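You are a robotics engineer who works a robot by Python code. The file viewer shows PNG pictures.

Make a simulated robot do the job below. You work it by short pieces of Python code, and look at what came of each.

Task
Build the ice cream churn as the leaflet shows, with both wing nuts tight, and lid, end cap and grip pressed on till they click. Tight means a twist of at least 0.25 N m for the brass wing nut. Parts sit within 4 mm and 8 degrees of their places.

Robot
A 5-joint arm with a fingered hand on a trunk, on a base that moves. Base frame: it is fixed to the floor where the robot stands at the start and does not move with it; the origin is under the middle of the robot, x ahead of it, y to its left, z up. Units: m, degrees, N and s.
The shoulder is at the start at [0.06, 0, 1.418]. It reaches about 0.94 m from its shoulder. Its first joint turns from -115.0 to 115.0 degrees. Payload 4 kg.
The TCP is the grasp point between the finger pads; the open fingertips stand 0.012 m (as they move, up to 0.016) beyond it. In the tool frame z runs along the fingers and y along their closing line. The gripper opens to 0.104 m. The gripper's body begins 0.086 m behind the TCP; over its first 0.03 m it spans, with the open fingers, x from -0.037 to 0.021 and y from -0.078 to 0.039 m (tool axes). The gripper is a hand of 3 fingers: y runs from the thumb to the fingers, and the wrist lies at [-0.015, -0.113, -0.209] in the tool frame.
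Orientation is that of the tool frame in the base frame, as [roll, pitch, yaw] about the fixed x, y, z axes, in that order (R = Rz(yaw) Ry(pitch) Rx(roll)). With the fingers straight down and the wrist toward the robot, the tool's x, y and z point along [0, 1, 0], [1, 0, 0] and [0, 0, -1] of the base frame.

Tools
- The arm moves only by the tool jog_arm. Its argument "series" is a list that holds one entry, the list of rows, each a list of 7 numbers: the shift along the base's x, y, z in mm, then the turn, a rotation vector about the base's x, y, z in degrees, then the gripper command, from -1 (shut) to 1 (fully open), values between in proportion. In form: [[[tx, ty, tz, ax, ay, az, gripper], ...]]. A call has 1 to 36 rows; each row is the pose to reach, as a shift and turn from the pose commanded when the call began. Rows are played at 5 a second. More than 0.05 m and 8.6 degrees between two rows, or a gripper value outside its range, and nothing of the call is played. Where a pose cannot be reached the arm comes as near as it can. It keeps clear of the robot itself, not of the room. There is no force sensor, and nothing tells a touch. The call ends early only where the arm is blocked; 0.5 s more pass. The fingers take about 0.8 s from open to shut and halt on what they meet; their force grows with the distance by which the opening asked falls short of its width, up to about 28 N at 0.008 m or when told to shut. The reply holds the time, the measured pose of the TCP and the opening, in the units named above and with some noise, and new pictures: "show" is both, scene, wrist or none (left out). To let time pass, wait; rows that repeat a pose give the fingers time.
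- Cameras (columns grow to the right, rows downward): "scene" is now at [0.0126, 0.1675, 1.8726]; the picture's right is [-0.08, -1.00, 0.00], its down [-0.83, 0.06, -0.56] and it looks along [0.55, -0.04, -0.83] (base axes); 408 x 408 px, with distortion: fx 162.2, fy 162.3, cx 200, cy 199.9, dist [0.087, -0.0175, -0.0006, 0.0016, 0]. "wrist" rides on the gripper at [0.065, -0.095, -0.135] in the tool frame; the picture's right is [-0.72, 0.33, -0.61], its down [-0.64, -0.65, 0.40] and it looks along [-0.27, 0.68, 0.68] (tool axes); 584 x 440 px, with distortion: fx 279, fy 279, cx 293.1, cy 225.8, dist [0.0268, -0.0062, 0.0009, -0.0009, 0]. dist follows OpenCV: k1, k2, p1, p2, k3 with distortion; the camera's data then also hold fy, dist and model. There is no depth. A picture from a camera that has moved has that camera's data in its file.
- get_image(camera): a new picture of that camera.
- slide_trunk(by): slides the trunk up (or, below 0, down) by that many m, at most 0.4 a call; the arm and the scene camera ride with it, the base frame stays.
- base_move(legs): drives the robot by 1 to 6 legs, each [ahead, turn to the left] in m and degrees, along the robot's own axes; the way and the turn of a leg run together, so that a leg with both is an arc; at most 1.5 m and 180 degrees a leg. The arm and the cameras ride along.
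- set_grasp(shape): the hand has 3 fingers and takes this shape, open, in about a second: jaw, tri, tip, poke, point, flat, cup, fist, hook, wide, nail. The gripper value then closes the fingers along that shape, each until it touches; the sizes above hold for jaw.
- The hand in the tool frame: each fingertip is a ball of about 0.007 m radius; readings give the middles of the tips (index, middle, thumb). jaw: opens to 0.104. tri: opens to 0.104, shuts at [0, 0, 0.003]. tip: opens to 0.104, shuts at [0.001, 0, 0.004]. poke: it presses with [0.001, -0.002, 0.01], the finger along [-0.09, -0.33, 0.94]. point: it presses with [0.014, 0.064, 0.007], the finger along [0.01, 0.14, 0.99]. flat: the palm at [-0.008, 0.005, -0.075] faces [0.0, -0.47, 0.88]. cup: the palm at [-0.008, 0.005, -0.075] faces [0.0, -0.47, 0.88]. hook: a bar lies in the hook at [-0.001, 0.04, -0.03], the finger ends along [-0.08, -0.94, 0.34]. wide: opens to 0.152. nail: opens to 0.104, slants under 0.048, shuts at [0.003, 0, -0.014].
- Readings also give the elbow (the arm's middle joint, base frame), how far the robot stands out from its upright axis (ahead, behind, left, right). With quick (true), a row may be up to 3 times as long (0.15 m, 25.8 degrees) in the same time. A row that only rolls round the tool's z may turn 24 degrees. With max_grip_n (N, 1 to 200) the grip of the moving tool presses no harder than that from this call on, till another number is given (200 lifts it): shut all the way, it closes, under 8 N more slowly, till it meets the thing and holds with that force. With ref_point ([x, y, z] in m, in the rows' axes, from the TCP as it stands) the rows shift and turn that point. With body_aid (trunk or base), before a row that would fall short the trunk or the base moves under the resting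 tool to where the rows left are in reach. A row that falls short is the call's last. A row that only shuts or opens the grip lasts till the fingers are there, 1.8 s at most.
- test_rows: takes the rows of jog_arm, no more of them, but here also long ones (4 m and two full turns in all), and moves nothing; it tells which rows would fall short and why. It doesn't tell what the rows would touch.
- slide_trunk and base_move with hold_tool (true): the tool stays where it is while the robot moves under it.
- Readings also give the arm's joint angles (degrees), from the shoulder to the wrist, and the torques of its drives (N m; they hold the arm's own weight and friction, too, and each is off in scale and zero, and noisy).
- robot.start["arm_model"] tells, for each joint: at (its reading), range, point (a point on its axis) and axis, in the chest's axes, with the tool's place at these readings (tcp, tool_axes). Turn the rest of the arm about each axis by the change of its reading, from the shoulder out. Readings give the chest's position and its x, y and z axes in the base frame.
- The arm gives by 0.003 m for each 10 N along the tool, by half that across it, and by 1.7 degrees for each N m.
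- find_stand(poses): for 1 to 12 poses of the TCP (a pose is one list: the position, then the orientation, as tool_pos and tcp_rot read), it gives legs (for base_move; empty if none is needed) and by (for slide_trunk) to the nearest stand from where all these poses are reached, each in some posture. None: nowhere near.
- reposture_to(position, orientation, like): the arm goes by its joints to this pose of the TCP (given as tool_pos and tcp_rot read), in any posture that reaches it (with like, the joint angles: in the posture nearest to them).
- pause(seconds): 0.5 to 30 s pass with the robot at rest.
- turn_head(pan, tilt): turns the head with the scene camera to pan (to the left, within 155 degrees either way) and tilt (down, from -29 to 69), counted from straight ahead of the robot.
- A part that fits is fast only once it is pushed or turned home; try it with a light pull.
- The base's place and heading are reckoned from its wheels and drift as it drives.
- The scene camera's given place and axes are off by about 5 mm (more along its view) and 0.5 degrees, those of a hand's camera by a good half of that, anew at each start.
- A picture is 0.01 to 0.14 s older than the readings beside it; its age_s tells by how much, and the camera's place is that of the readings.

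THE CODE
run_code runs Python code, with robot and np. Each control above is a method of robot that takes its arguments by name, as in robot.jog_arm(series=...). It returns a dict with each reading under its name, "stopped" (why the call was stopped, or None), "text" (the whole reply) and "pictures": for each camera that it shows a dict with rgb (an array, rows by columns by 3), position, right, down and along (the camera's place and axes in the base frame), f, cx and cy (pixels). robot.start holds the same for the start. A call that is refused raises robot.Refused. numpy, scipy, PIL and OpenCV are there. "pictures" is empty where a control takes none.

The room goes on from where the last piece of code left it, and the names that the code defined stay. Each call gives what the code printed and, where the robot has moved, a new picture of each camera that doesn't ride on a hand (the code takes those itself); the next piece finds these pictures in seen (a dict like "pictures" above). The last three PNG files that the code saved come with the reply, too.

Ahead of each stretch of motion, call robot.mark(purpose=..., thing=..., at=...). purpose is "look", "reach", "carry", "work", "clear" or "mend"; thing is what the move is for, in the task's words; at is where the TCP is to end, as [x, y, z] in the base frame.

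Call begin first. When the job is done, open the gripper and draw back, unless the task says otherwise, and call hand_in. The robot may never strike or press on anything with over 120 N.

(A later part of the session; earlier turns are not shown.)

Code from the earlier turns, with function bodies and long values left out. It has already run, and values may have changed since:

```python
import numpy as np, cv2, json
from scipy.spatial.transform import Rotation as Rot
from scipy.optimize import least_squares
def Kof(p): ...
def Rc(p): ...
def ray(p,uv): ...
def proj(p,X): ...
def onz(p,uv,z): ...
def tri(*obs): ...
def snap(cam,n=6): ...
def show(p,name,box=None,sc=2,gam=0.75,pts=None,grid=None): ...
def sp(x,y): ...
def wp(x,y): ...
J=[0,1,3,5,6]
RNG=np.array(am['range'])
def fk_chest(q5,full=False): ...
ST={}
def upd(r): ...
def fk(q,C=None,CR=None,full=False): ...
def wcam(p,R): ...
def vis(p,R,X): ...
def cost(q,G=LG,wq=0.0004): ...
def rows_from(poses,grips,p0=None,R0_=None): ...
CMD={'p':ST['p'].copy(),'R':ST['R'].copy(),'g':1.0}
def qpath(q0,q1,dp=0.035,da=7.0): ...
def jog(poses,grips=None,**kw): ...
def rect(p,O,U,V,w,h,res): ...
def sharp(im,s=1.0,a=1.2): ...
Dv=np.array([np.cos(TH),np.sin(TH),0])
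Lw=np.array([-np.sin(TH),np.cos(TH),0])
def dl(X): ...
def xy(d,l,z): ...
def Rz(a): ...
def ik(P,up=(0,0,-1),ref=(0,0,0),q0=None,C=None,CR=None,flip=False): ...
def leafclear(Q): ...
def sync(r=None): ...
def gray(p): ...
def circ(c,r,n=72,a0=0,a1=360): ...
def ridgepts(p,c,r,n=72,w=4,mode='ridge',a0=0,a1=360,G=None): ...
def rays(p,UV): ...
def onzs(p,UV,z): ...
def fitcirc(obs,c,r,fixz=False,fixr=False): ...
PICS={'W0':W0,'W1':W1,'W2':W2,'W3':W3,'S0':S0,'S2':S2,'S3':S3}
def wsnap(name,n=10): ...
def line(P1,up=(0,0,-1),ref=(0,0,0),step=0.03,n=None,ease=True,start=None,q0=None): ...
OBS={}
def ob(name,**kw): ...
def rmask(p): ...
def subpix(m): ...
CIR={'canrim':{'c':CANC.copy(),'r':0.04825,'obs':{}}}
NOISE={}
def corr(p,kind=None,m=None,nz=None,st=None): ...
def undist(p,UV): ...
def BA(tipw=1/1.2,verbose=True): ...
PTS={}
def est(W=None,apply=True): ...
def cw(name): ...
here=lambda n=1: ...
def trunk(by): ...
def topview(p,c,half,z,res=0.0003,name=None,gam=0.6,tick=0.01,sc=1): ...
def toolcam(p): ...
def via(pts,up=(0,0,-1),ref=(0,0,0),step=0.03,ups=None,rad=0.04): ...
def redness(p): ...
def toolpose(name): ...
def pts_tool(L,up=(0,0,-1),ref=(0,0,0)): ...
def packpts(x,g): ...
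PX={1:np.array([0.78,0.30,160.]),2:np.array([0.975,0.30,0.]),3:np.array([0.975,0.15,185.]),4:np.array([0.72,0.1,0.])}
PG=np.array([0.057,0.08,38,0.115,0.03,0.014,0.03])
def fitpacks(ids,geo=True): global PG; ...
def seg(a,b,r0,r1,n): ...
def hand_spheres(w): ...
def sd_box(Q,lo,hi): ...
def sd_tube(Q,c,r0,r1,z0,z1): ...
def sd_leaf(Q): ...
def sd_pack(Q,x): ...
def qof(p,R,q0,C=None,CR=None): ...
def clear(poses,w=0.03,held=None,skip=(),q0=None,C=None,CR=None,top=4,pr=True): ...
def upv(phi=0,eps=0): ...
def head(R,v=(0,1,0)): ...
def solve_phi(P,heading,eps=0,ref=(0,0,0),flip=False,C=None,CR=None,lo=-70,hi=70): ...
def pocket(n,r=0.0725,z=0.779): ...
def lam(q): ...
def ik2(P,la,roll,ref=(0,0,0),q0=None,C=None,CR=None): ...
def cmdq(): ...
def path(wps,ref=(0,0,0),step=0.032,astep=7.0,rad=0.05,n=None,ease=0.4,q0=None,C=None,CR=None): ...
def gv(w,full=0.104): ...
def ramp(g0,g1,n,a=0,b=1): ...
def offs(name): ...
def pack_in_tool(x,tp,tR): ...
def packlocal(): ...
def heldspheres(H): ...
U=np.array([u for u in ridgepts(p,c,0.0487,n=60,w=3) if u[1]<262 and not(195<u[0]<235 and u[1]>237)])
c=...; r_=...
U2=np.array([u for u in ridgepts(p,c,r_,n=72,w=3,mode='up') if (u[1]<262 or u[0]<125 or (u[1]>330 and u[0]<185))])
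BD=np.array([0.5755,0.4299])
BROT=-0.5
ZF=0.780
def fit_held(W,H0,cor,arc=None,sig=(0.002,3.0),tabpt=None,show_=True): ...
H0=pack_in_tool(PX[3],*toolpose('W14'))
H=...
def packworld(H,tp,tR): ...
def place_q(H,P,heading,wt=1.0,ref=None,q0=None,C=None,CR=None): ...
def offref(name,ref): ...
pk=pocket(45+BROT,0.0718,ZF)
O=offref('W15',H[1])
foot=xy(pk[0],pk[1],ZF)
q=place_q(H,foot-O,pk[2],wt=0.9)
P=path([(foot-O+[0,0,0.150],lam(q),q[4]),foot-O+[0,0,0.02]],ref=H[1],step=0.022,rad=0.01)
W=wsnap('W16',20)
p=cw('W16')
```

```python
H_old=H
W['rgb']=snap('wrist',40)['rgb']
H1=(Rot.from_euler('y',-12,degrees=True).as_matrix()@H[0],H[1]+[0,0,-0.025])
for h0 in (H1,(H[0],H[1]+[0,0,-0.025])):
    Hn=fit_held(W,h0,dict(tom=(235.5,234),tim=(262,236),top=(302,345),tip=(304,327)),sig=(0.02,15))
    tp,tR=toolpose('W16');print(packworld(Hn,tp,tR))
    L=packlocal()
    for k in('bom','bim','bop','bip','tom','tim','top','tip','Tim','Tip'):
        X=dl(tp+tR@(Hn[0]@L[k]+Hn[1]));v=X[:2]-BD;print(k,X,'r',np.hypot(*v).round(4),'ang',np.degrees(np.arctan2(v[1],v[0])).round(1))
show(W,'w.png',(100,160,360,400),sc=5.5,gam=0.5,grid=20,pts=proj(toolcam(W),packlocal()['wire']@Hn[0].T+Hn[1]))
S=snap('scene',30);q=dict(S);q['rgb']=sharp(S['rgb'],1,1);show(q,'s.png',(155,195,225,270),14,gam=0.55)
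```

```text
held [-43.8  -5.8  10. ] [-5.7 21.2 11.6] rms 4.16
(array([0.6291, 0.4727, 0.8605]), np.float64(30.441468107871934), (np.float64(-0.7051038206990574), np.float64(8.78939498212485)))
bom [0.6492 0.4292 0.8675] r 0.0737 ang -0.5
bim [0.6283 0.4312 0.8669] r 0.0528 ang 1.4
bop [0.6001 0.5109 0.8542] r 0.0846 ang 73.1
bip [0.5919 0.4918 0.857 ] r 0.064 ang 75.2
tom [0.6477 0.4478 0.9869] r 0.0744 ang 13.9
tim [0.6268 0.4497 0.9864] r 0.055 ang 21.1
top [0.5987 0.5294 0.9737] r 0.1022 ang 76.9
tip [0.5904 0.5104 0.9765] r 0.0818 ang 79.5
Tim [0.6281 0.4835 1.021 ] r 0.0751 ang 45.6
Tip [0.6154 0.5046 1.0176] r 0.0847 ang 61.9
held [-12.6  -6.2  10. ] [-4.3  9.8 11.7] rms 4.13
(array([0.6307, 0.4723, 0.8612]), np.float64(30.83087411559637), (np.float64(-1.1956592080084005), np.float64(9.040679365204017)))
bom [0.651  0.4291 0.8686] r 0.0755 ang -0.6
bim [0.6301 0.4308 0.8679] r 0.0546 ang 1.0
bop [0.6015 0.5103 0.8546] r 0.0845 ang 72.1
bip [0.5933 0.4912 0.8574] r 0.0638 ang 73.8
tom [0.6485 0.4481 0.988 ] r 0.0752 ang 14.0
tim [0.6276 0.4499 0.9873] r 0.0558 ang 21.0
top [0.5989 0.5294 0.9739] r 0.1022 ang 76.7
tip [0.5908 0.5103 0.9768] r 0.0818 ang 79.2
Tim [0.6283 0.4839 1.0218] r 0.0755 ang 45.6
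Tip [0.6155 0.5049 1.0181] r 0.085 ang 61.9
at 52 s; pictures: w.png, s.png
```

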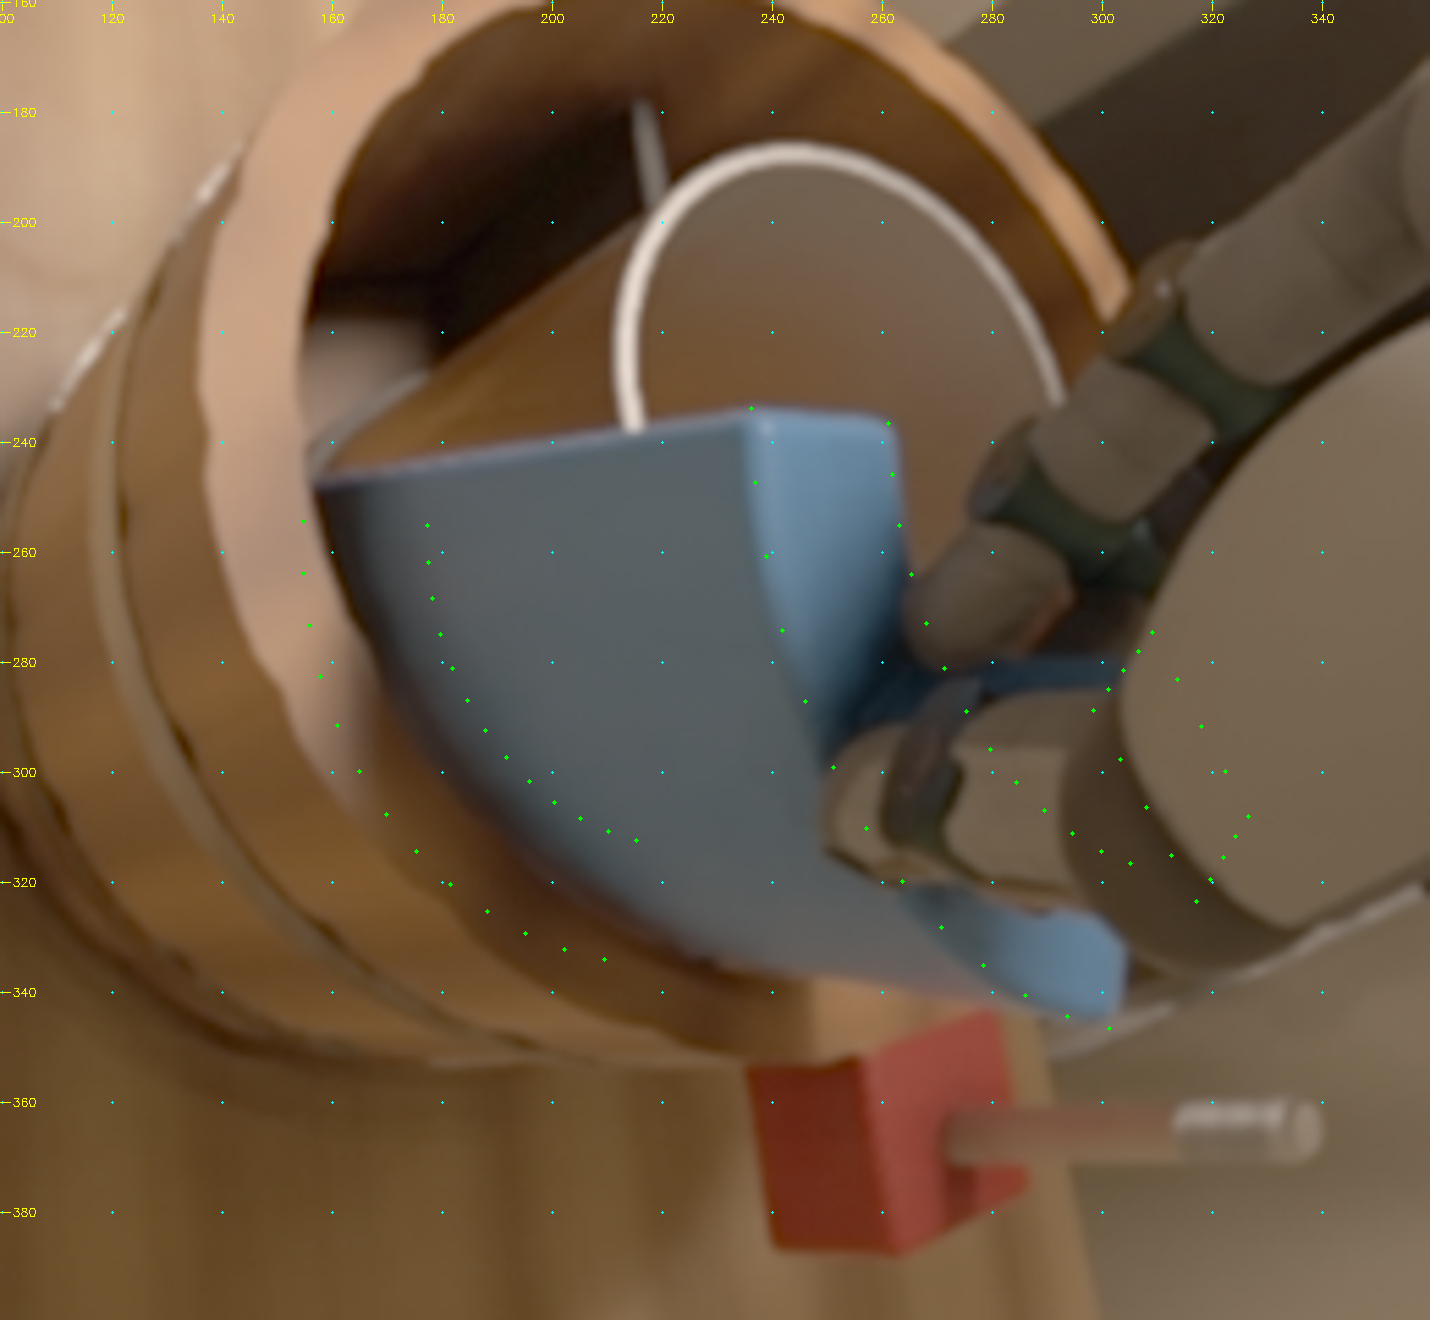

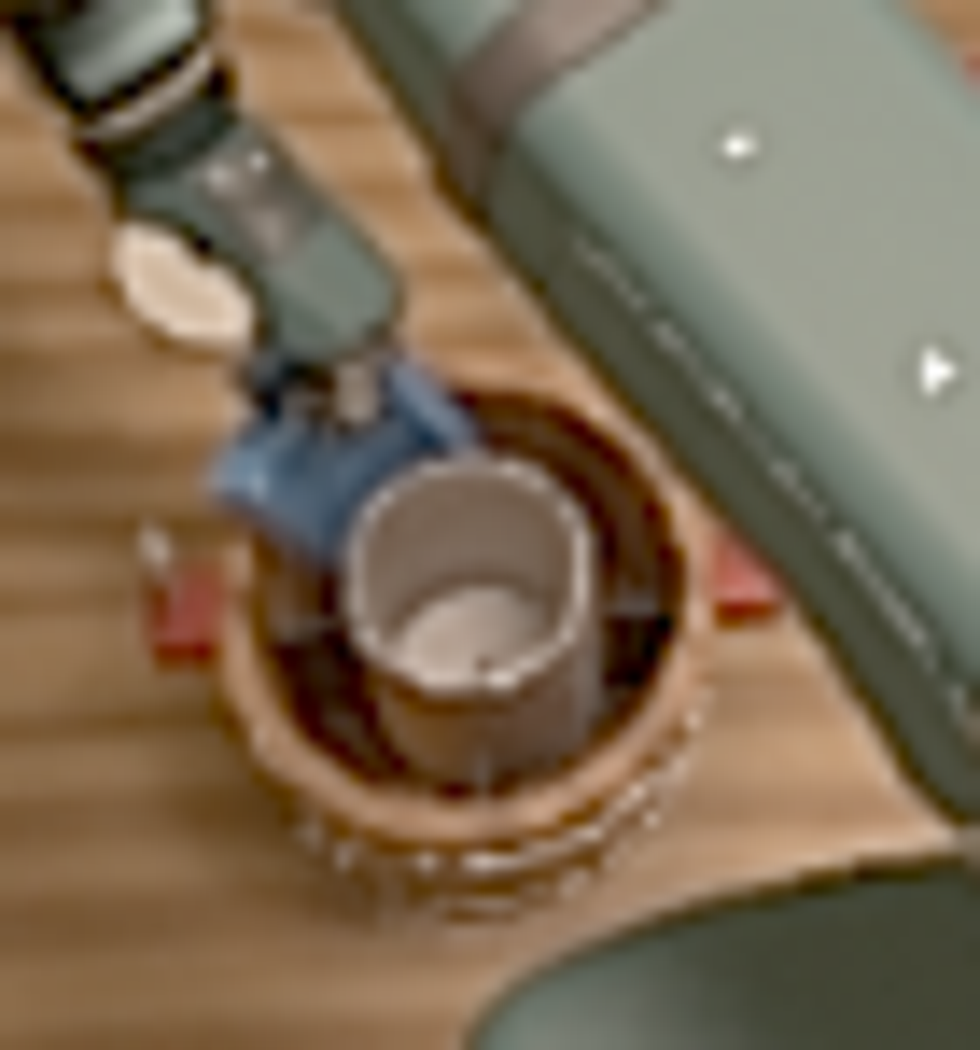

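```python
def packcurves():
    ri,ro,ha,h,tw,tt,th=PG;rm=(ri+ro)/2;L=packlocal();C={}
    a=np.radians(np.linspace(-ha,ha,80))
    for rn,r in(('i',ri),('o',ro)):
        for zn,z in(('b',0),('t',h)): C[zn+rn]=np.c_[r*np.cos(a)-rm,r*np.sin(a),z+0*a]
    ln=lambda a,b:np.linspace(a,b,40)
    for s in'pm':
        for rn in'io':
            C['v'+rn+s]=ln(L['b'+rn+s],L['t'+rn+s]);C['V'+rn+s]=ln(L['T'+rn+s]-[0,0,th],L['T'+rn+s])
        for zn in'btT': C[zn+'e'+s]=ln(L[zn+'i'+s],L[zn+'o'+s])
    for rn in'io': C['T'+rn]=ln(L['T'+rn+'m'],L['T'+rn+'p'])
    return C
def curve_res(U,pts):
    o=[]
    for u in pts:
        i=min(np.argmin(np.linalg.norm(U-u,axis=1)),len(U)-2);T=U[i+1]-U[i];T/=np.linalg.norm(T);o.append((u[0]-U[i,0])*T[1]-(u[1]-U[i,1])*T[0])
    return np.array(o)
def fit_pack(cam,H0,E,sig=(0.01,10.),extra=None,piv=np.array([0,0,0.12]),tag=''):
    C=packcurves();rm=(PG[0]+PG[1])/2
    def mk(x): R=Rot.from_rotvec(np.radians(x[3:])).as_matrix()@H0[0];return R,H0[0]@piv+H0[1]+x[:3]-R@piv
    def f(x):
        R,t=mk(x);o=[x[:3]/sig[0],x[3:]/sig[1]]
        for k,pts in E.items():
            if k in('sp','sm'):
                c=R.T@(cam['position']-t)+[rm,0,0];a=np.arctan2(c[1],c[0])+(1 if k=='sp' else -1)*np.arccos(PG[1]/np.hypot(c[0],c[1]));b=np.array([PG[1]*np.cos(a)-rm,PG[1]*np.sin(a),0]);X=np.linspace(b,b+[0,0,PG[3]],40)
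            else: X=C[k]
            o.append(curve_res(proj(cam,X@R.T+t),np.array(pts,float))/0.6)
        if extra: o.append(extra(R,t))
        return np.concatenate(o)
    s=least_squares(f,np.zeros(6),x_scale=[1e-3]*3+[1]*3,diff_step=None,loss='soft_l1',f_scale=2);sd=np.sqrt(np.diag(np.linalg.inv(s.jac.T@s.jac)))
    print(tag,'fit',(s.x[:3]*1e3).round(1),s.x[3:].round(1),'sd',(sd[:3]*1e3).round(1),sd[3:].round(1),'rms',np.sqrt(np.mean(s.fun**2)).round(2));return mk(s.x)
def packreport(Hn,tp,tR):
    L=packlocal();print(packworld(Hn,tp,tR));o=[]
    for k in('bom','bim','bop','bip','tom','tim','top','tip'):
        X=dl(tp+tR@(Hn[0]@L[k]+Hn[1]));v=X[:2]-BD;o.append('%s r%.1f a%.1f z%.1f'%(k,np.hypot(*v)*1e3,np.degrees(np.arctan2(v[1],v[0]))%360,X[2]*1e3))
    print(' | '.join(o))
def packwire(): return np.vstack([c[::5] for c in packcurves().values()])
E16=dict(vom=[(160,246.5),(200,239),(230,234.7)],tem=[(242,233.7),(257,235)],ti=[(263,245),(264.7,260)],to=[(237.5,250),(240,270),(247,295),(270,327),(285,340),(295,344.3)],tep=[(304.3,335)],sp=[(240,337),(280,342)],Vim=[(275,280),(300,279.5)])
Hn=fit_pack(toolcam(W),Hn,E16,sig=(0.02,15));packreport(Hn,*toolpose('W16'));print(Hn)
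show(W,'w.png',(100,160,360,400),sc=5,gam=0.5,pts=proj(toolcam(W),packwire()@Hn[0].T+Hn[1]))
E15=dict(vom=[(145,278),(170,261),(196,244.5)],tem=[(207,241.5),(222,239.2)],ti=[(233,250),(243,270)],to=[(207,258),(219,282),(250,313),(270,324),(288,328.5)],tep=[(295,324)],sp=[(215,341),(250,335.5),(280,331)],bo=[(144,297),(152,312),(162,324),(180,337.3),(197,342)],Vim=[(250,271.5),(268,263.5)],Ti=[(282,267),(291,277)])
H15=fit_pack(toolcam(PICS['W15']),H_old,E15,sig=(0.01,10));packreport(H15,*toolpose('W15'));print(H15)
show(PICS['W15'],'w2.png',(100,160,360,400),sc=5,gam=0.5,grid=20,pts=proj(toolcam(W),packwire()@H15[0].T+H15[1]))
```

```text
fit [  2.8  -6.8 -10.9] [-0.3  4.4 -5.5] sd [0.5 1.1 1.8] [0.7 0.9 1.2] rms 1.03
(array([0.6474, 0.4692, 0.8732]), np.float64(36.12032385217021), (np.float64(-5.477075814817398), np.float64(11.535232055385837)))
bom r95.7 a359.1 z883.9 | bim r74.8 a358.7 z881.9 | bop r83.8 a61.8 z862.9 | bip r63.5 a58.5 z866.3 | tom r87.2 a15.2 z1001.8 | tim r67.2 a19.7 z999.8 | top r102.1 a74.0 z980.8 | tip r81.4 a74.6 z984.2
(array([[ 0.1634, -0.9313, -0.3257],
       [-0.9864, -0.1484, -0.0707],
       [ 0.0175,  0.3328, -0.9428]]), array([ 0.0368, -0.0068,  0.1218]))
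 fit [ 0.3 -0.5 -1.6] [-0.2  0.7 -0.1] sd [0.  0.4 0.8] [0.2 0.2 0.3] rms 1.0
(array([0.6345, 0.4826, 0.95  ]), np.float64(40.158844442453606), (np.float64(-0.33499398966966154), np.float64(0.23594910404241276)))
bom r86.9 a8.3 z950.3 | bim r66.0 a9.7 z950.2 | bop r89.3 a74.4 z949.6 | bip r68.4 a73.9 z949.7 | tom r86.3 a8.7 z1071.2 | tim r65.4 a10.2 z1071.1 | top r89.6 a75.0 z1070.5 | tip r68.7 a74.5 z1070.6
(array([[ 0.0496, -0.9942, -0.0959],
       [-0.9986, -0.051 ,  0.0119],
       [-0.0167,  0.0952, -0.9953]]), array([ 0.0145, -0.0074,  0.1533]))
at 52 s; pictures: w.png, w2.png
```

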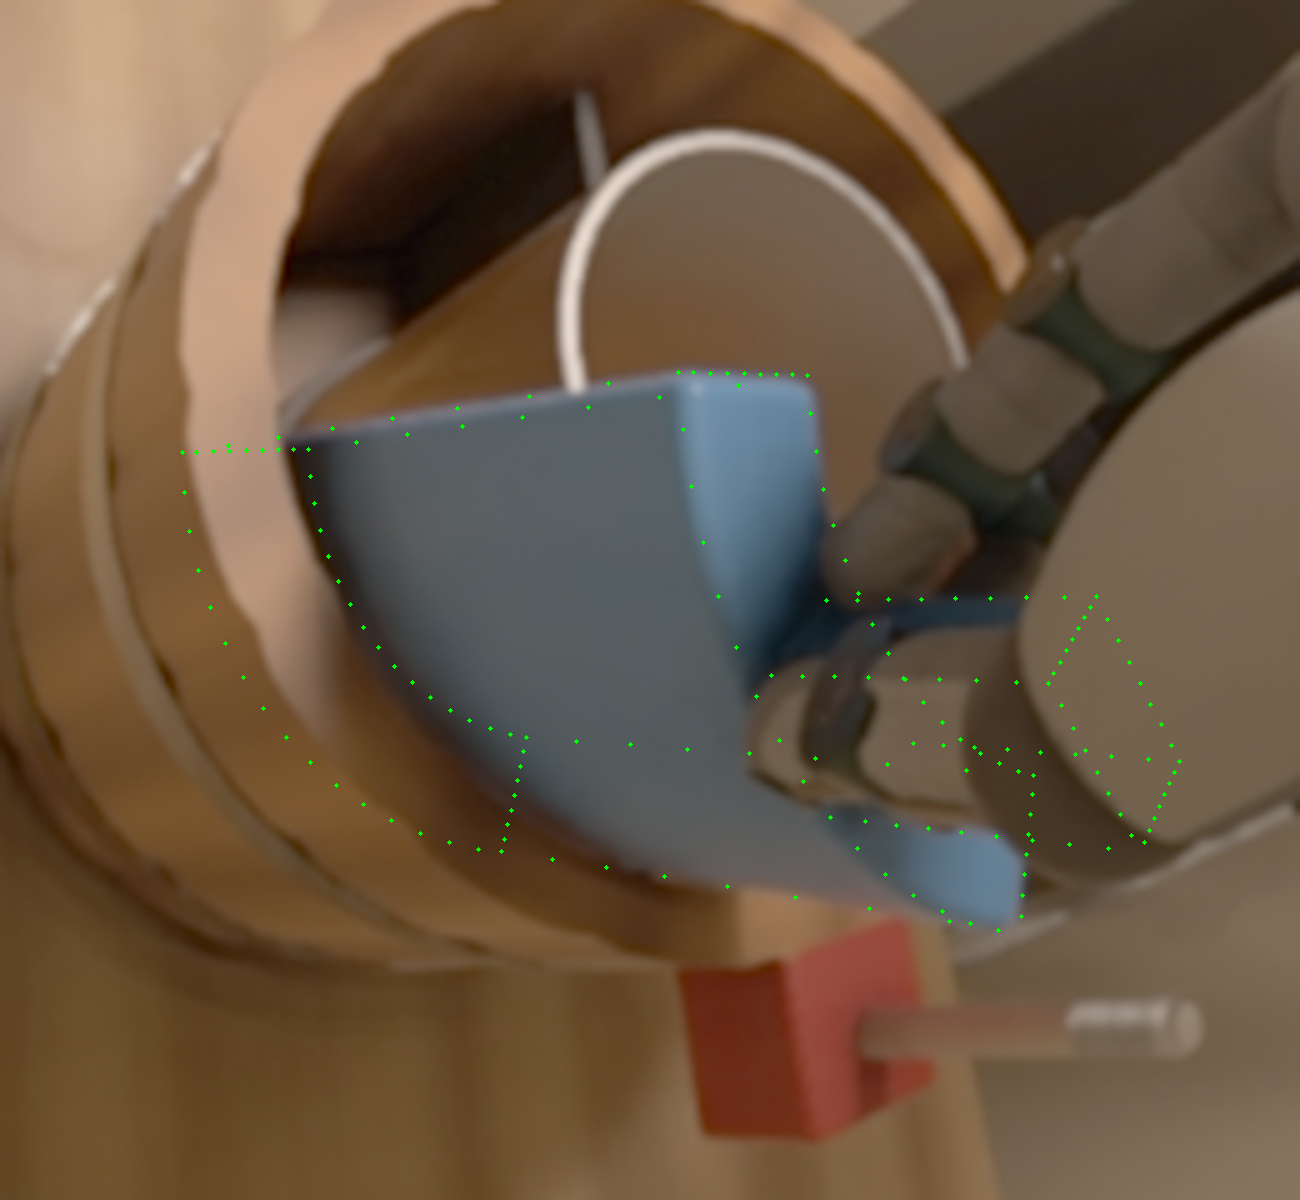

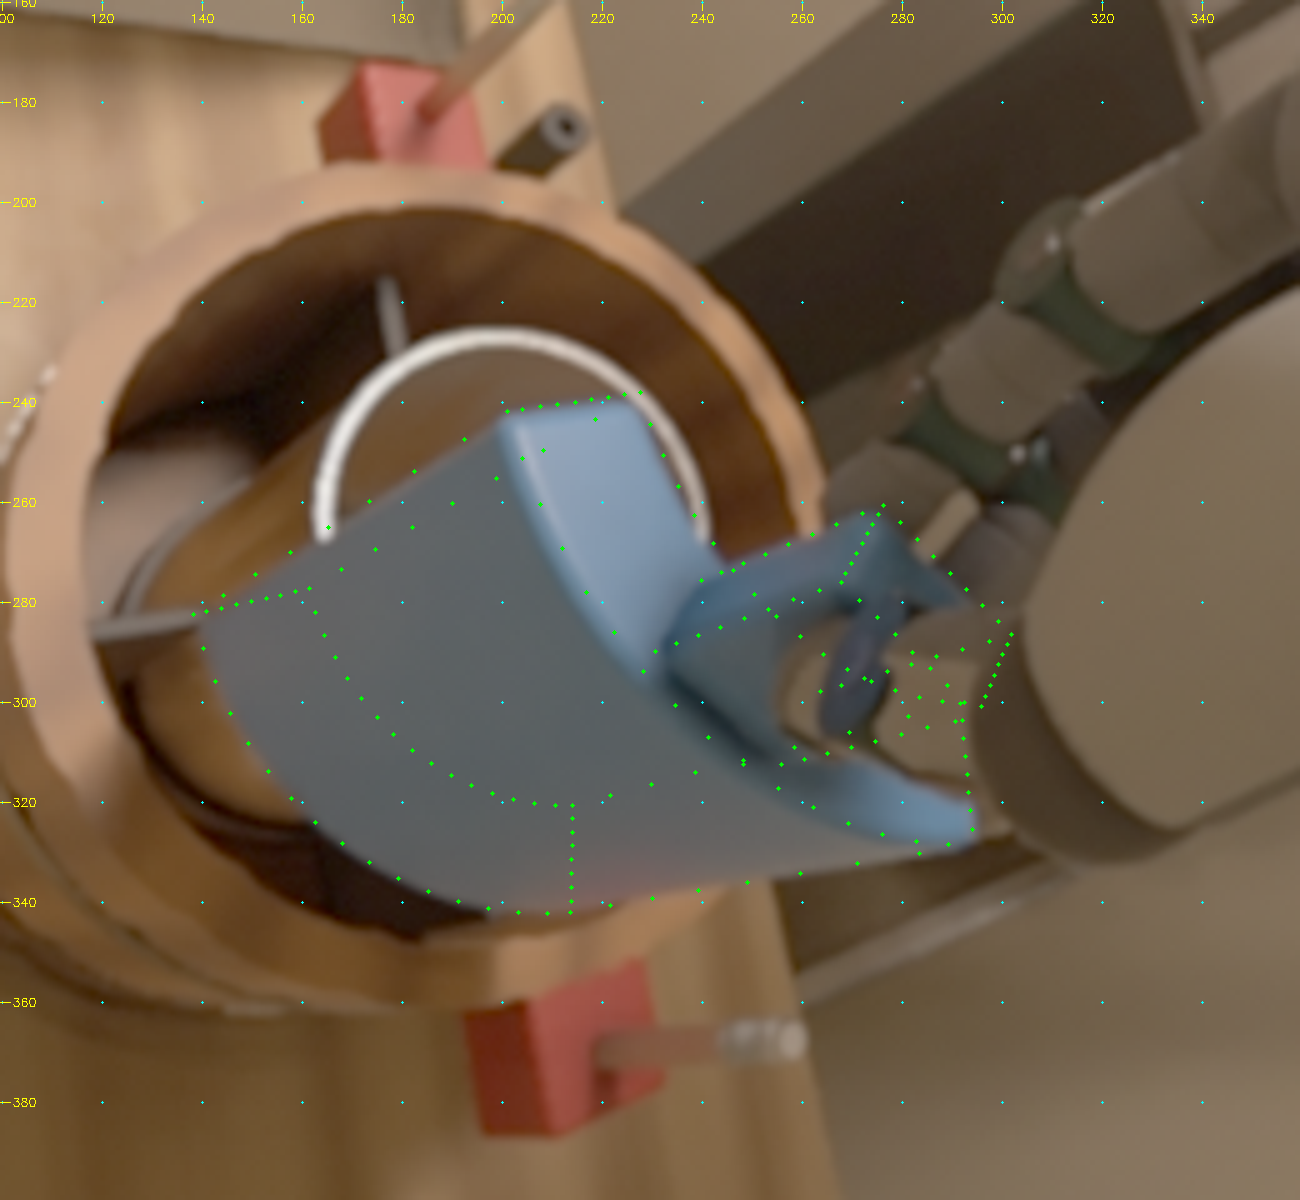

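```python
def extra(R,t):
    L=packlocal();X=dl(tp+tR@(R@L['bom']+t));tabc=R@np.array([0,0,0.13])+t
    return [(X[2]-0.875)/0.002,(np.hypot(*(X[:2]-BD))-0.088)/0.003,(tabc[1]+0.0105)/0.002]
tp,tR=toolpose('W16')
Hn=fit_pack(toolcam(W),Hn,E16,sig=(0.02,15),extra=extra);packreport(Hn,tp,tR)
CMD.update(p=tp-np.array([-0.001,0,-0.001]),R=tR.copy())
robot.mark(purpose='mend',thing='ice pack',at=list(map(float,xy(pk[0],pk[1],1.06))))
f0=CMD['p']+CMD['R']@Hn[1];ft=xy(pk[0],pk[1],0.935)
q=place_q(Hn,ft,pk[2],wt=2)
P=path([f0+[0,0,0.018],(ft,lam(q),q[4])],ref=Hn[1],step=0.014,astep=3,rad=0.008);print(len(P))
jog(P,-1);print(ST['fingertips'])
W=wsnap('W17',30)
show(W,'w.png',(100,160,360,400),sc=5.5,gam=0.5,grid=20,pts=proj(toolcam(W),packwire()[::3]@Hn[0].T+Hn[1]))
```

```text
fit [-0.9  2.1  3.4] [-1.  -1.4  2.2] sd [0.  0.4 0.6] [0.6 0.5 0.6] rms 1.2
(array([0.6402, 0.4684, 0.8696]), np.float64(34.14468059659496), (np.float64(-3.1767258584589655), np.float64(11.61444850930375)))
bom r87.4 a358.0 z879.5 | bim r66.5 a357.7 z878.2 | bop r81.4 a65.8 z860.4 | bip r60.8 a64.3 z864.0 | tom r83.5 a14.9 z997.7 | tim r63.6 a20.1 z996.4 | top r102.2 a74.9 z978.6 | tip r81.7 a76.1 z982.2
place [-34.6  54.9  88.8  71.4 149.7] tilt [-0.2  0.6] yaw err 2.5 pos [ 0. -0.  0.]
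8
t 54.2 stop None pos [0.722  0.2945 1.061 ] err mm [ 1.3 -0.3 -3.3] deg [ 0.  -0.1 -0.1] w 0.0052 q [-34.3  55.1  88.9  70.8 149.7] tq [  0.   -18.13  -5.55   0.51  -0.04] chest [0.2539 0.1645 1.378 ]
[[0.006, 0.0028, 0.0018], [-0.0073, 0.0037, 0.0022], [0.0054, -0.016, 0.0034]]
W17 vs cmd: read [ 1.3 -0.3 -3.3] [ 0.01 -0.07 -0.14] cam [ 2.2 -0.5 -1.5] [ 0.08 -0.13 -0.02] fk [ 1.6 -2.3 -2.7] [ 0.11 -0.27 -0.24]
at 54 s; pictures: scene, w.png
```

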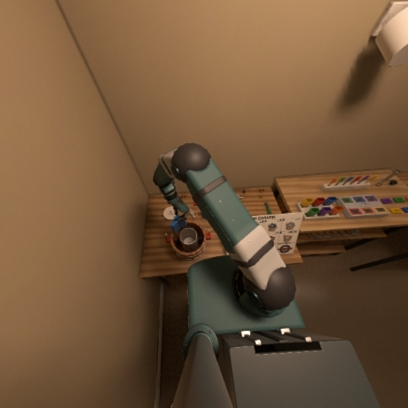

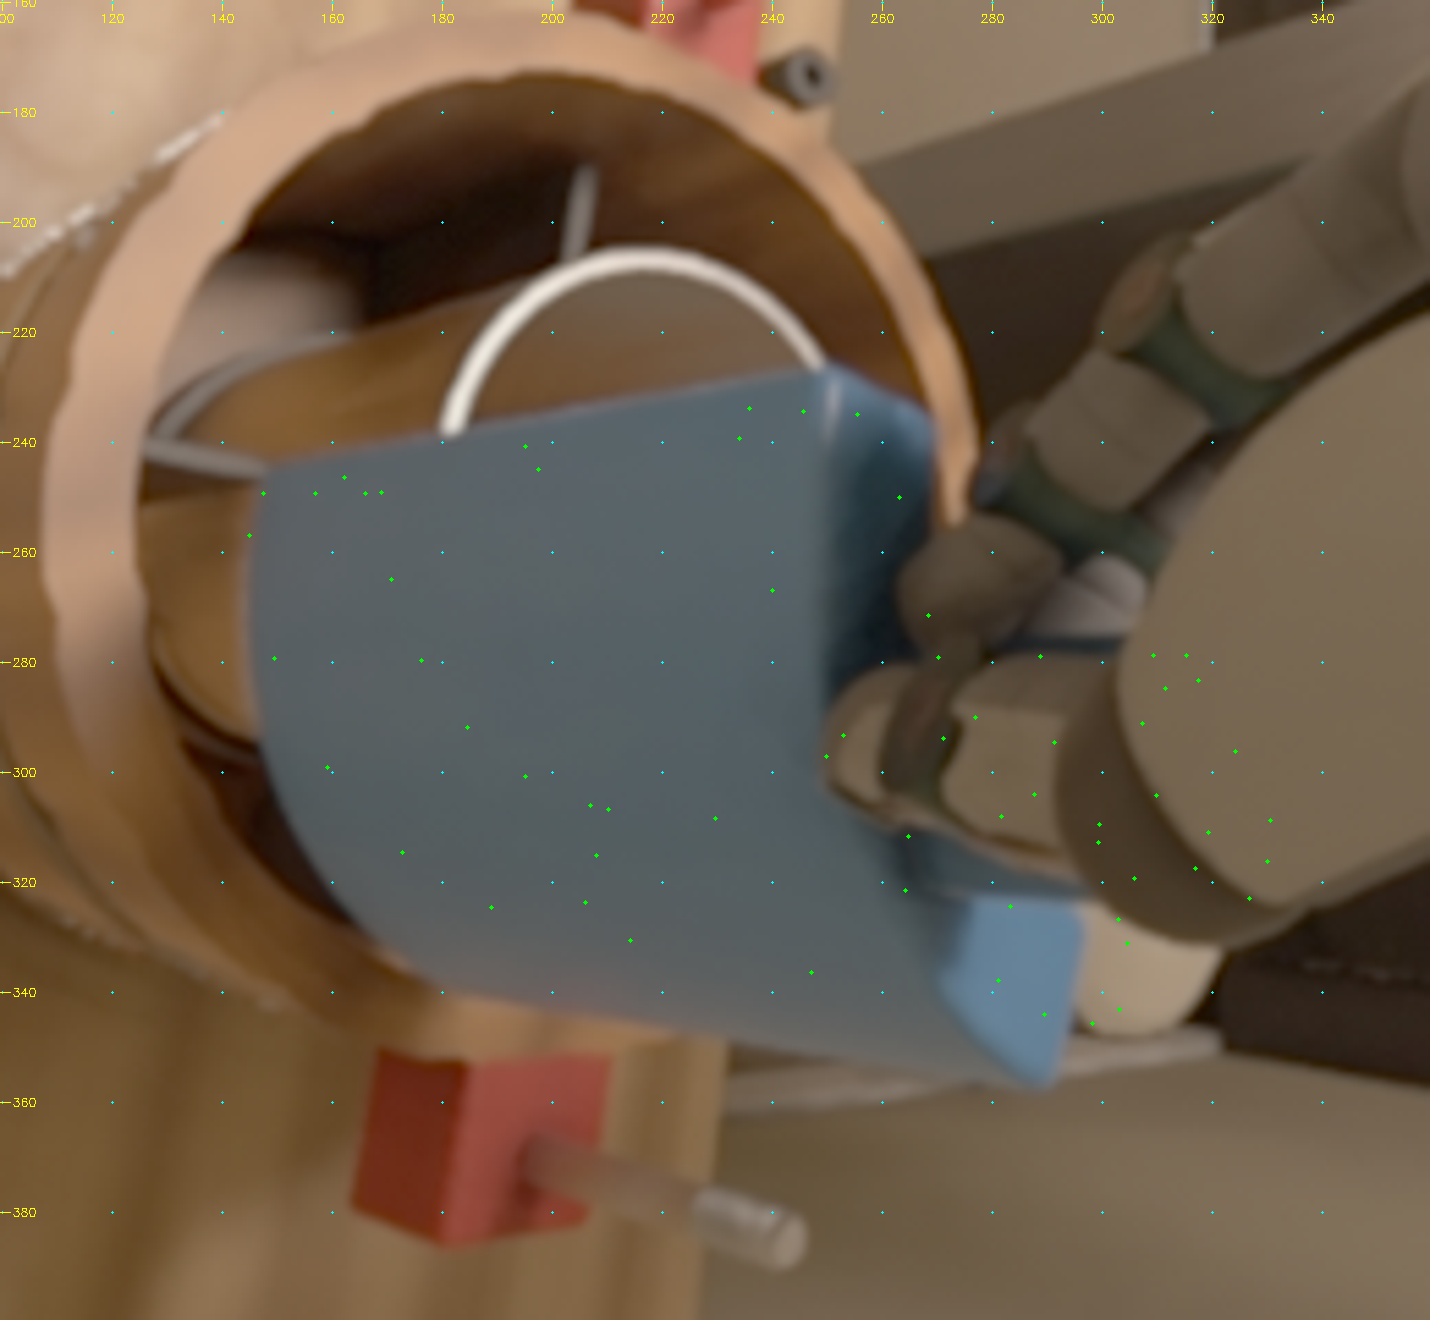

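```python
E17=dict(vom=[(150,244),(200,235.5),(246,226.5)],tem=[(255,228.5),(267,235.5)],ti=[(270,245)],to=[(249.5,245),(249.5,270),(258,312),(268,335),(280,350)],tep=[(296,332),(292,350)],sp=[(190,341),(240,350),(280,356)],bo=[(145,255),(144,275),(149,297),(158,317),(170,332)],Vim=[(290,275.5),(303,275)],Vop=[(275,322.5),(293,323)])
p=cw('W17')
ob('studLtop',W17=(243,385));ob('sp1',W17=(247,173))
c,r_,e=fitcirc([(p,[(181.5,236),(195,216),(216,206.3),(238,214),(248,224)])],CIR['can2']['c'],0.049,fixr=True,fixz=True)
U=np.array([u for u in ridgepts(p,c,0.049,n=60,w=3) if u[1]<226 ]);print('can',dl(fitcirc([(p,U)],c,0.049,fixr=True,fixz=True)[0]))
U2=np.array([u for u in ridgepts(p,CIR['bucketrim']['c'],0.0928,n=72,w=4,mode='up') if (u[1]<225 or u[0]<132)]);CIR['bucketrim']['obs']['W17']=U2
print('bucket',dl(fitcirc([(p,U2)],CIR['bucketrim']['c'],0.0928,fixr=True,fixz=True)[0]))
H17=fit_pack(toolcam(W),Hn,E17,sig=(0.02,15));packreport(H17,*toolpose('W17'));print(H17)
show(W,'w.png',(100,160,360,400),sc=5.5,gam=0.5,pts=proj(toolcam(W),packwire()@H17[0].T+H17[1]))
topview(p,xy(*BD,0),0.11,0.871,0.0002,'t1.png',gam=0.5);
```

```text
can [0.5765 0.4283 0.9247]
bucket [0.5765 0.4297 0.9102]
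 fit [-0.4  3.4  4.7] [ 8.2  4.6 11.9] sd [0.3 0.4 0.7] [0.2 0.2 0.3] rms 1.07
(array([0.6369, 0.4815, 0.9294]), np.float64(32.86996807797607), (np.float64(-5.591744549991264), np.float64(-0.8030390563844549)))
bom r83.4 a5.8 z930.9 | bim r62.9 a8.8 z928.9 | bop r94.5 a70.8 z927.0 | bip r73.6 a71.3 z926.0 | tom r71.5 a5.4 z1051.3 | tim r50.9 a8.9 z1049.2 | top r89.7 a77.6 z1047.3 | tip r69.0 a80.2 z1046.3
(array([[ 0.3946, -0.845 , -0.3609],
       [-0.911 , -0.4111, -0.0336],
       [-0.12  ,  0.3421, -0.932 ]]), array([ 0.0397, -0.0057,  0.1286]))
at 54 s; pictures: w.png, t1.png
```

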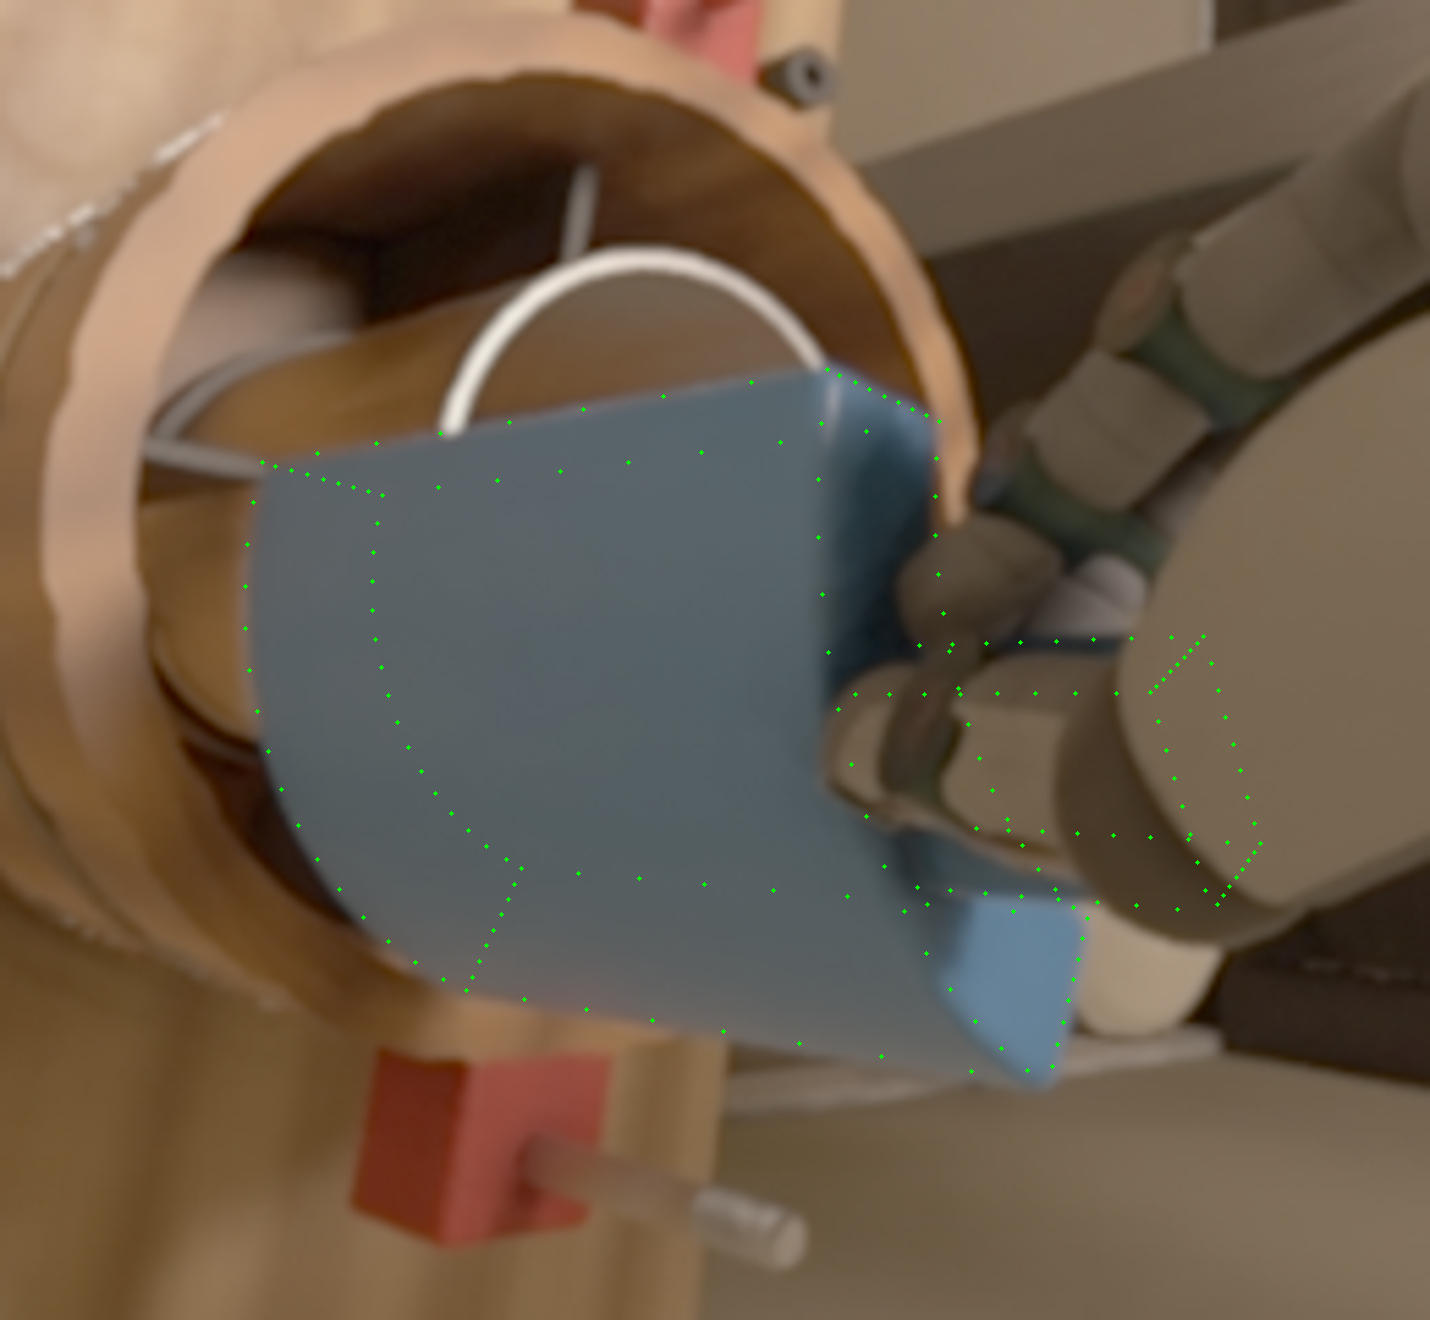

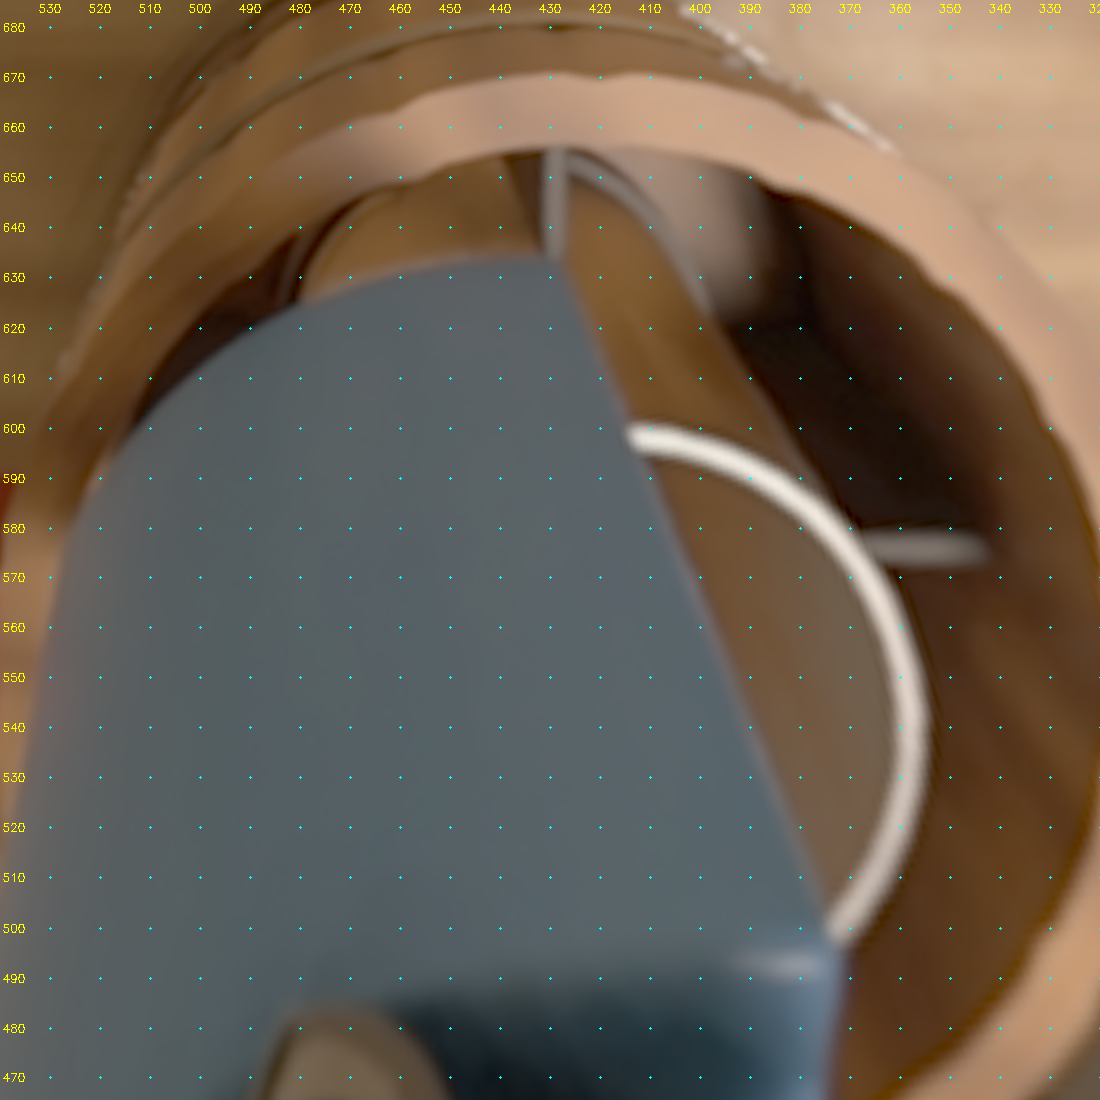

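```python
H=H17;O=offref('W17',H[1]);print(O)
ft=xy(pk[0],pk[1],0.928)
q=place_q(H,ft-O,pk[2],wt=1.0)
P=path([(ft-O,lam(q),q[4])],ref=H[1],step=0.014,astep=3);print(len(P))
jog(P,-1);print(ST['fingertips'])
W=wsnap('W18',30);packreport(H,*toolpose('W18'))
show(W,'w.png',(100,160,360,400),sc=5.5,gam=0.5,grid=20,pts=proj(toolcam(W),packwire()@H[0].T+H[1]))
```

```text
[ 0.0025 -0.0003 -0.0015]
place [-32.2  59.1  82.3  78.5 139.1] tilt [ 1.2 -4.2] yaw err -5.9 pos [-0.  0. -0.]
4
t 56.1 stop None pos [0.7301 0.2839 1.0597] err mm [ 2.4 -0.7 -2.4] deg [ 0.3  0.1 -0.1] w 0.0044 q [-31.8  59.6  82.   78.3 138.8] tq [  0.5  -18.81  -5.16   0.71  -0.12] chest [0.2542 0.1643 1.378 ]
[[0.0049, -0.001, -0.0002], [-0.0119, 0.0033, 0.0033], [0.0044, -0.0131, 0.0013]]
W18 vs cmd: read [ 2.4 -0.7 -2.4] [ 0.25  0.13 -0.06] cam [ 1.3 -1.8 -2.2] [ 0.25  0.04 -0.02] fk [ 1.5 -2.7 -3.3] [ 0.21  0.06 -0.16]
(array([0.6257, 0.479 , 0.9273]), np.float64(38.608231963566894), (np.float64(2.3632979015223934), np.float64(-3.9997443410779785)))
bom r76.5 a6.3 z923.4 | bim r55.6 a7.7 z924.2 | bop r84.8 a79.0 z931.1 | bip r64.0 a80.4 z929.9 | tom r81.0 a360.0 z1043.9 | tim r60.1 a359.1 z1044.7 | top r77.8 a74.2 z1051.7 | tip r56.8 a74.0 z1050.5
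at 56 s; pictures: scene, w.png
```

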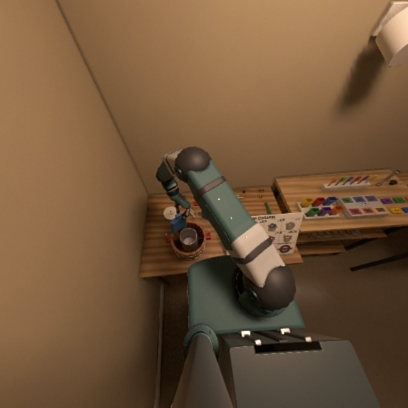

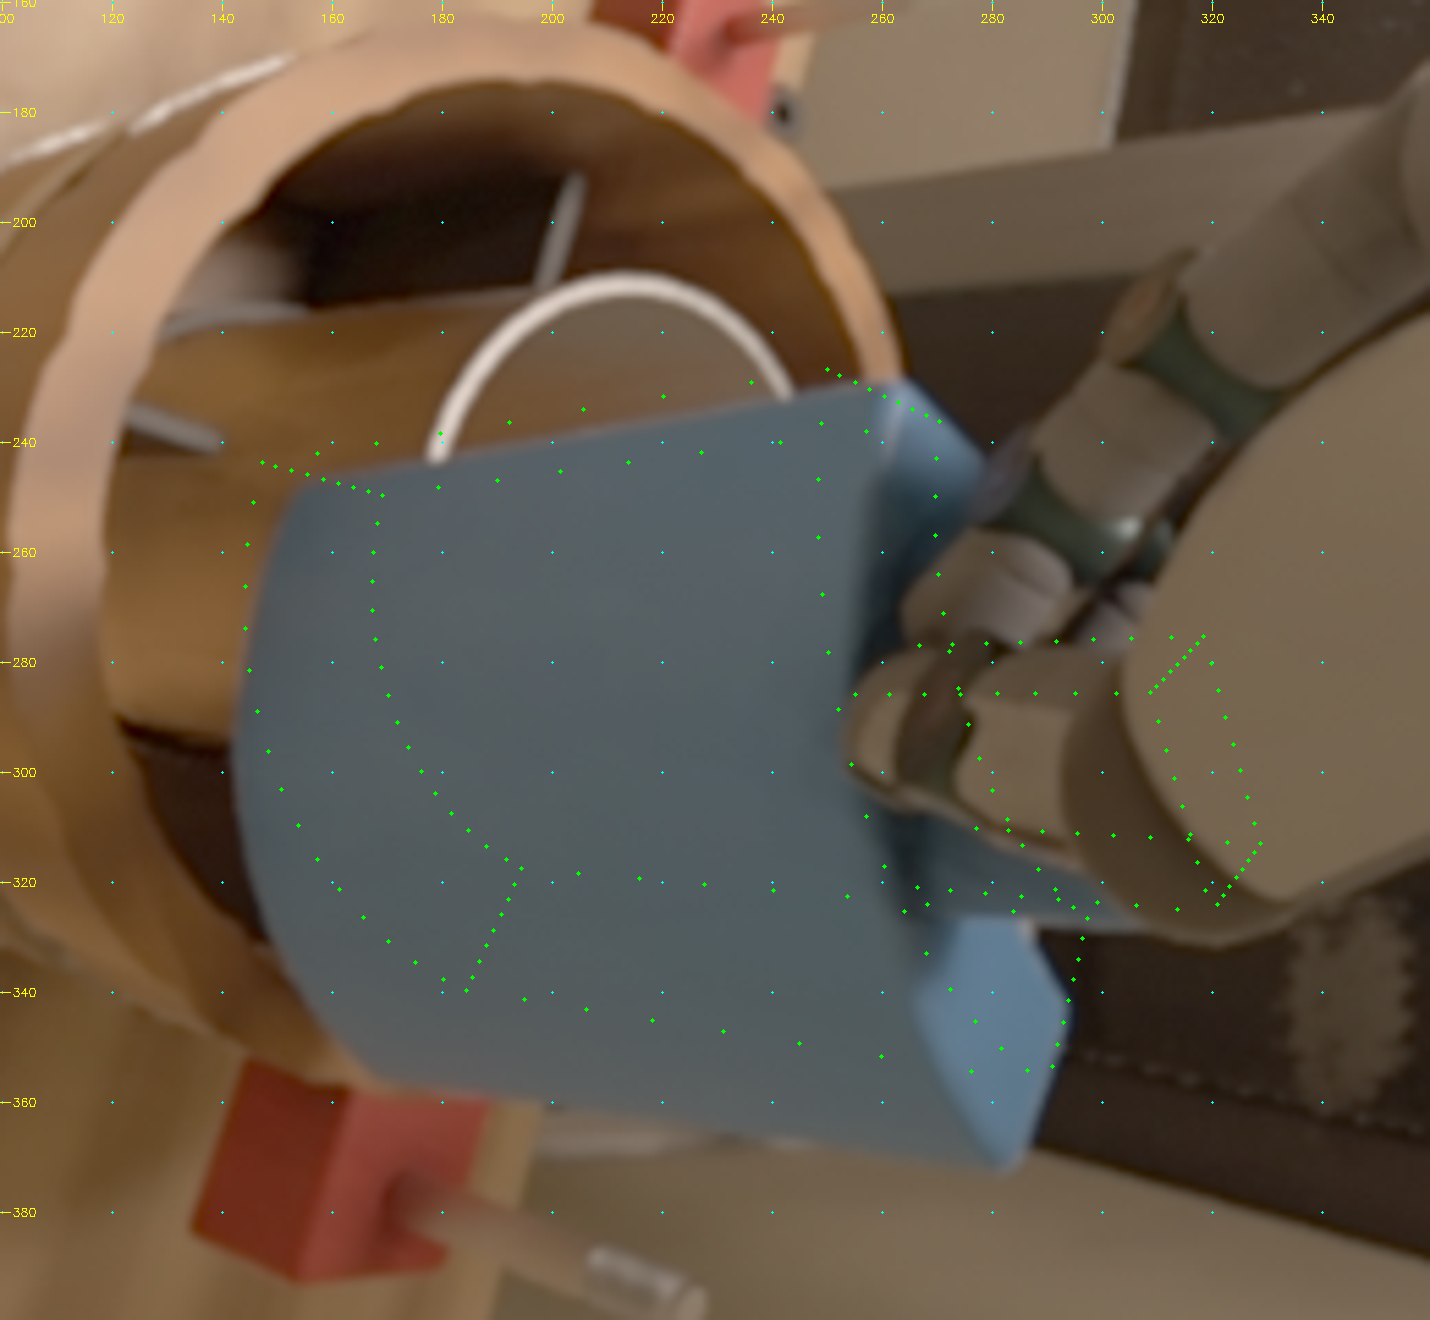

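```python
E18=dict(vom=[(157,246),(200,239),(255,229.5)],tem=[(268,231),(277,242)],ti=[(291,334)],to=[(258,255),(253,285),(258,315),(266,342),(278,366)],tep=[(291,352),(286,366)],vop=[(175,357),(220,363),(270,371)],bo=[(150,257),(144,280),(142,302),(148,330),(162,350)],Vop=[(275,326),(305,328.5)])
H18=fit_pack(toolcam(W),H17,E18,sig=(0.02,25));packreport(H18,*toolpose('W18'));print(H18)
for Hx,k in((H15,'W15'),(H17,'W17'),(H18,'W18')): print(k,'tips in pack frame',((PICS[k]['tips']-Hx[1])@Hx[0]*1e3).round(1).tolist())
show(W,'w.png',(100,160,360,400),sc=5,gam=0.5,pts=proj(toolcam(W),packwire()@H18[0].T+H18[1]))
Wn=snap('wrist',10);print(np.abs(Wn['rgb']-W['rgb']).mean(2)[220:380,130:300].max())
```

```text
fit [-1.1 -3.  -2.3] [ 7.4  1.2 11.9] sd [0.4 0.4 0.6] [0.2 0.3 0.4] rms 1.67
(array([0.6312, 0.4851, 0.9304]), np.float64(24.606905833790027), (np.float64(0.2991109775926963), np.float64(-5.72124841422908)))
bom r71.7 a7.7 z925.7 | bim r52.4 a15.2 z926.2 | bop r101.3 a72.2 z934.6 | bip r81.0 a75.2 z932.9 | tom r71.8 a358.0 z1046.0 | tim r51.2 a1.8 z1046.6 | top r90.1 a69.5 z1055.0 | tip r69.5 a72.1 z1053.2
(array([[ 0.5683, -0.7308, -0.3781],
       [-0.7869, -0.617 ,  0.0096],
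       [-0.2403,  0.2921, -0.9257]]), array([ 0.0406, -0.0139,  0.1255]))
W15 tips in pack frame [[-12.4, -7.9, 150.6], [-12.9, 9.5, 151.1], [9.6, -1.0, 150.0]]
W17 tips in pack frame [[-5.8, -18.4, 130.1], [-12.0, -7.4, 134.5], [10.9, -9.6, 129.4]]
W18 tips in pack frame [[-0.2, -18.5, 130.0], [-14.0, -7.9, 133.2], [8.6, -10.3, 128.7]]
4.300003
at 56 s; pictures: w.png
```

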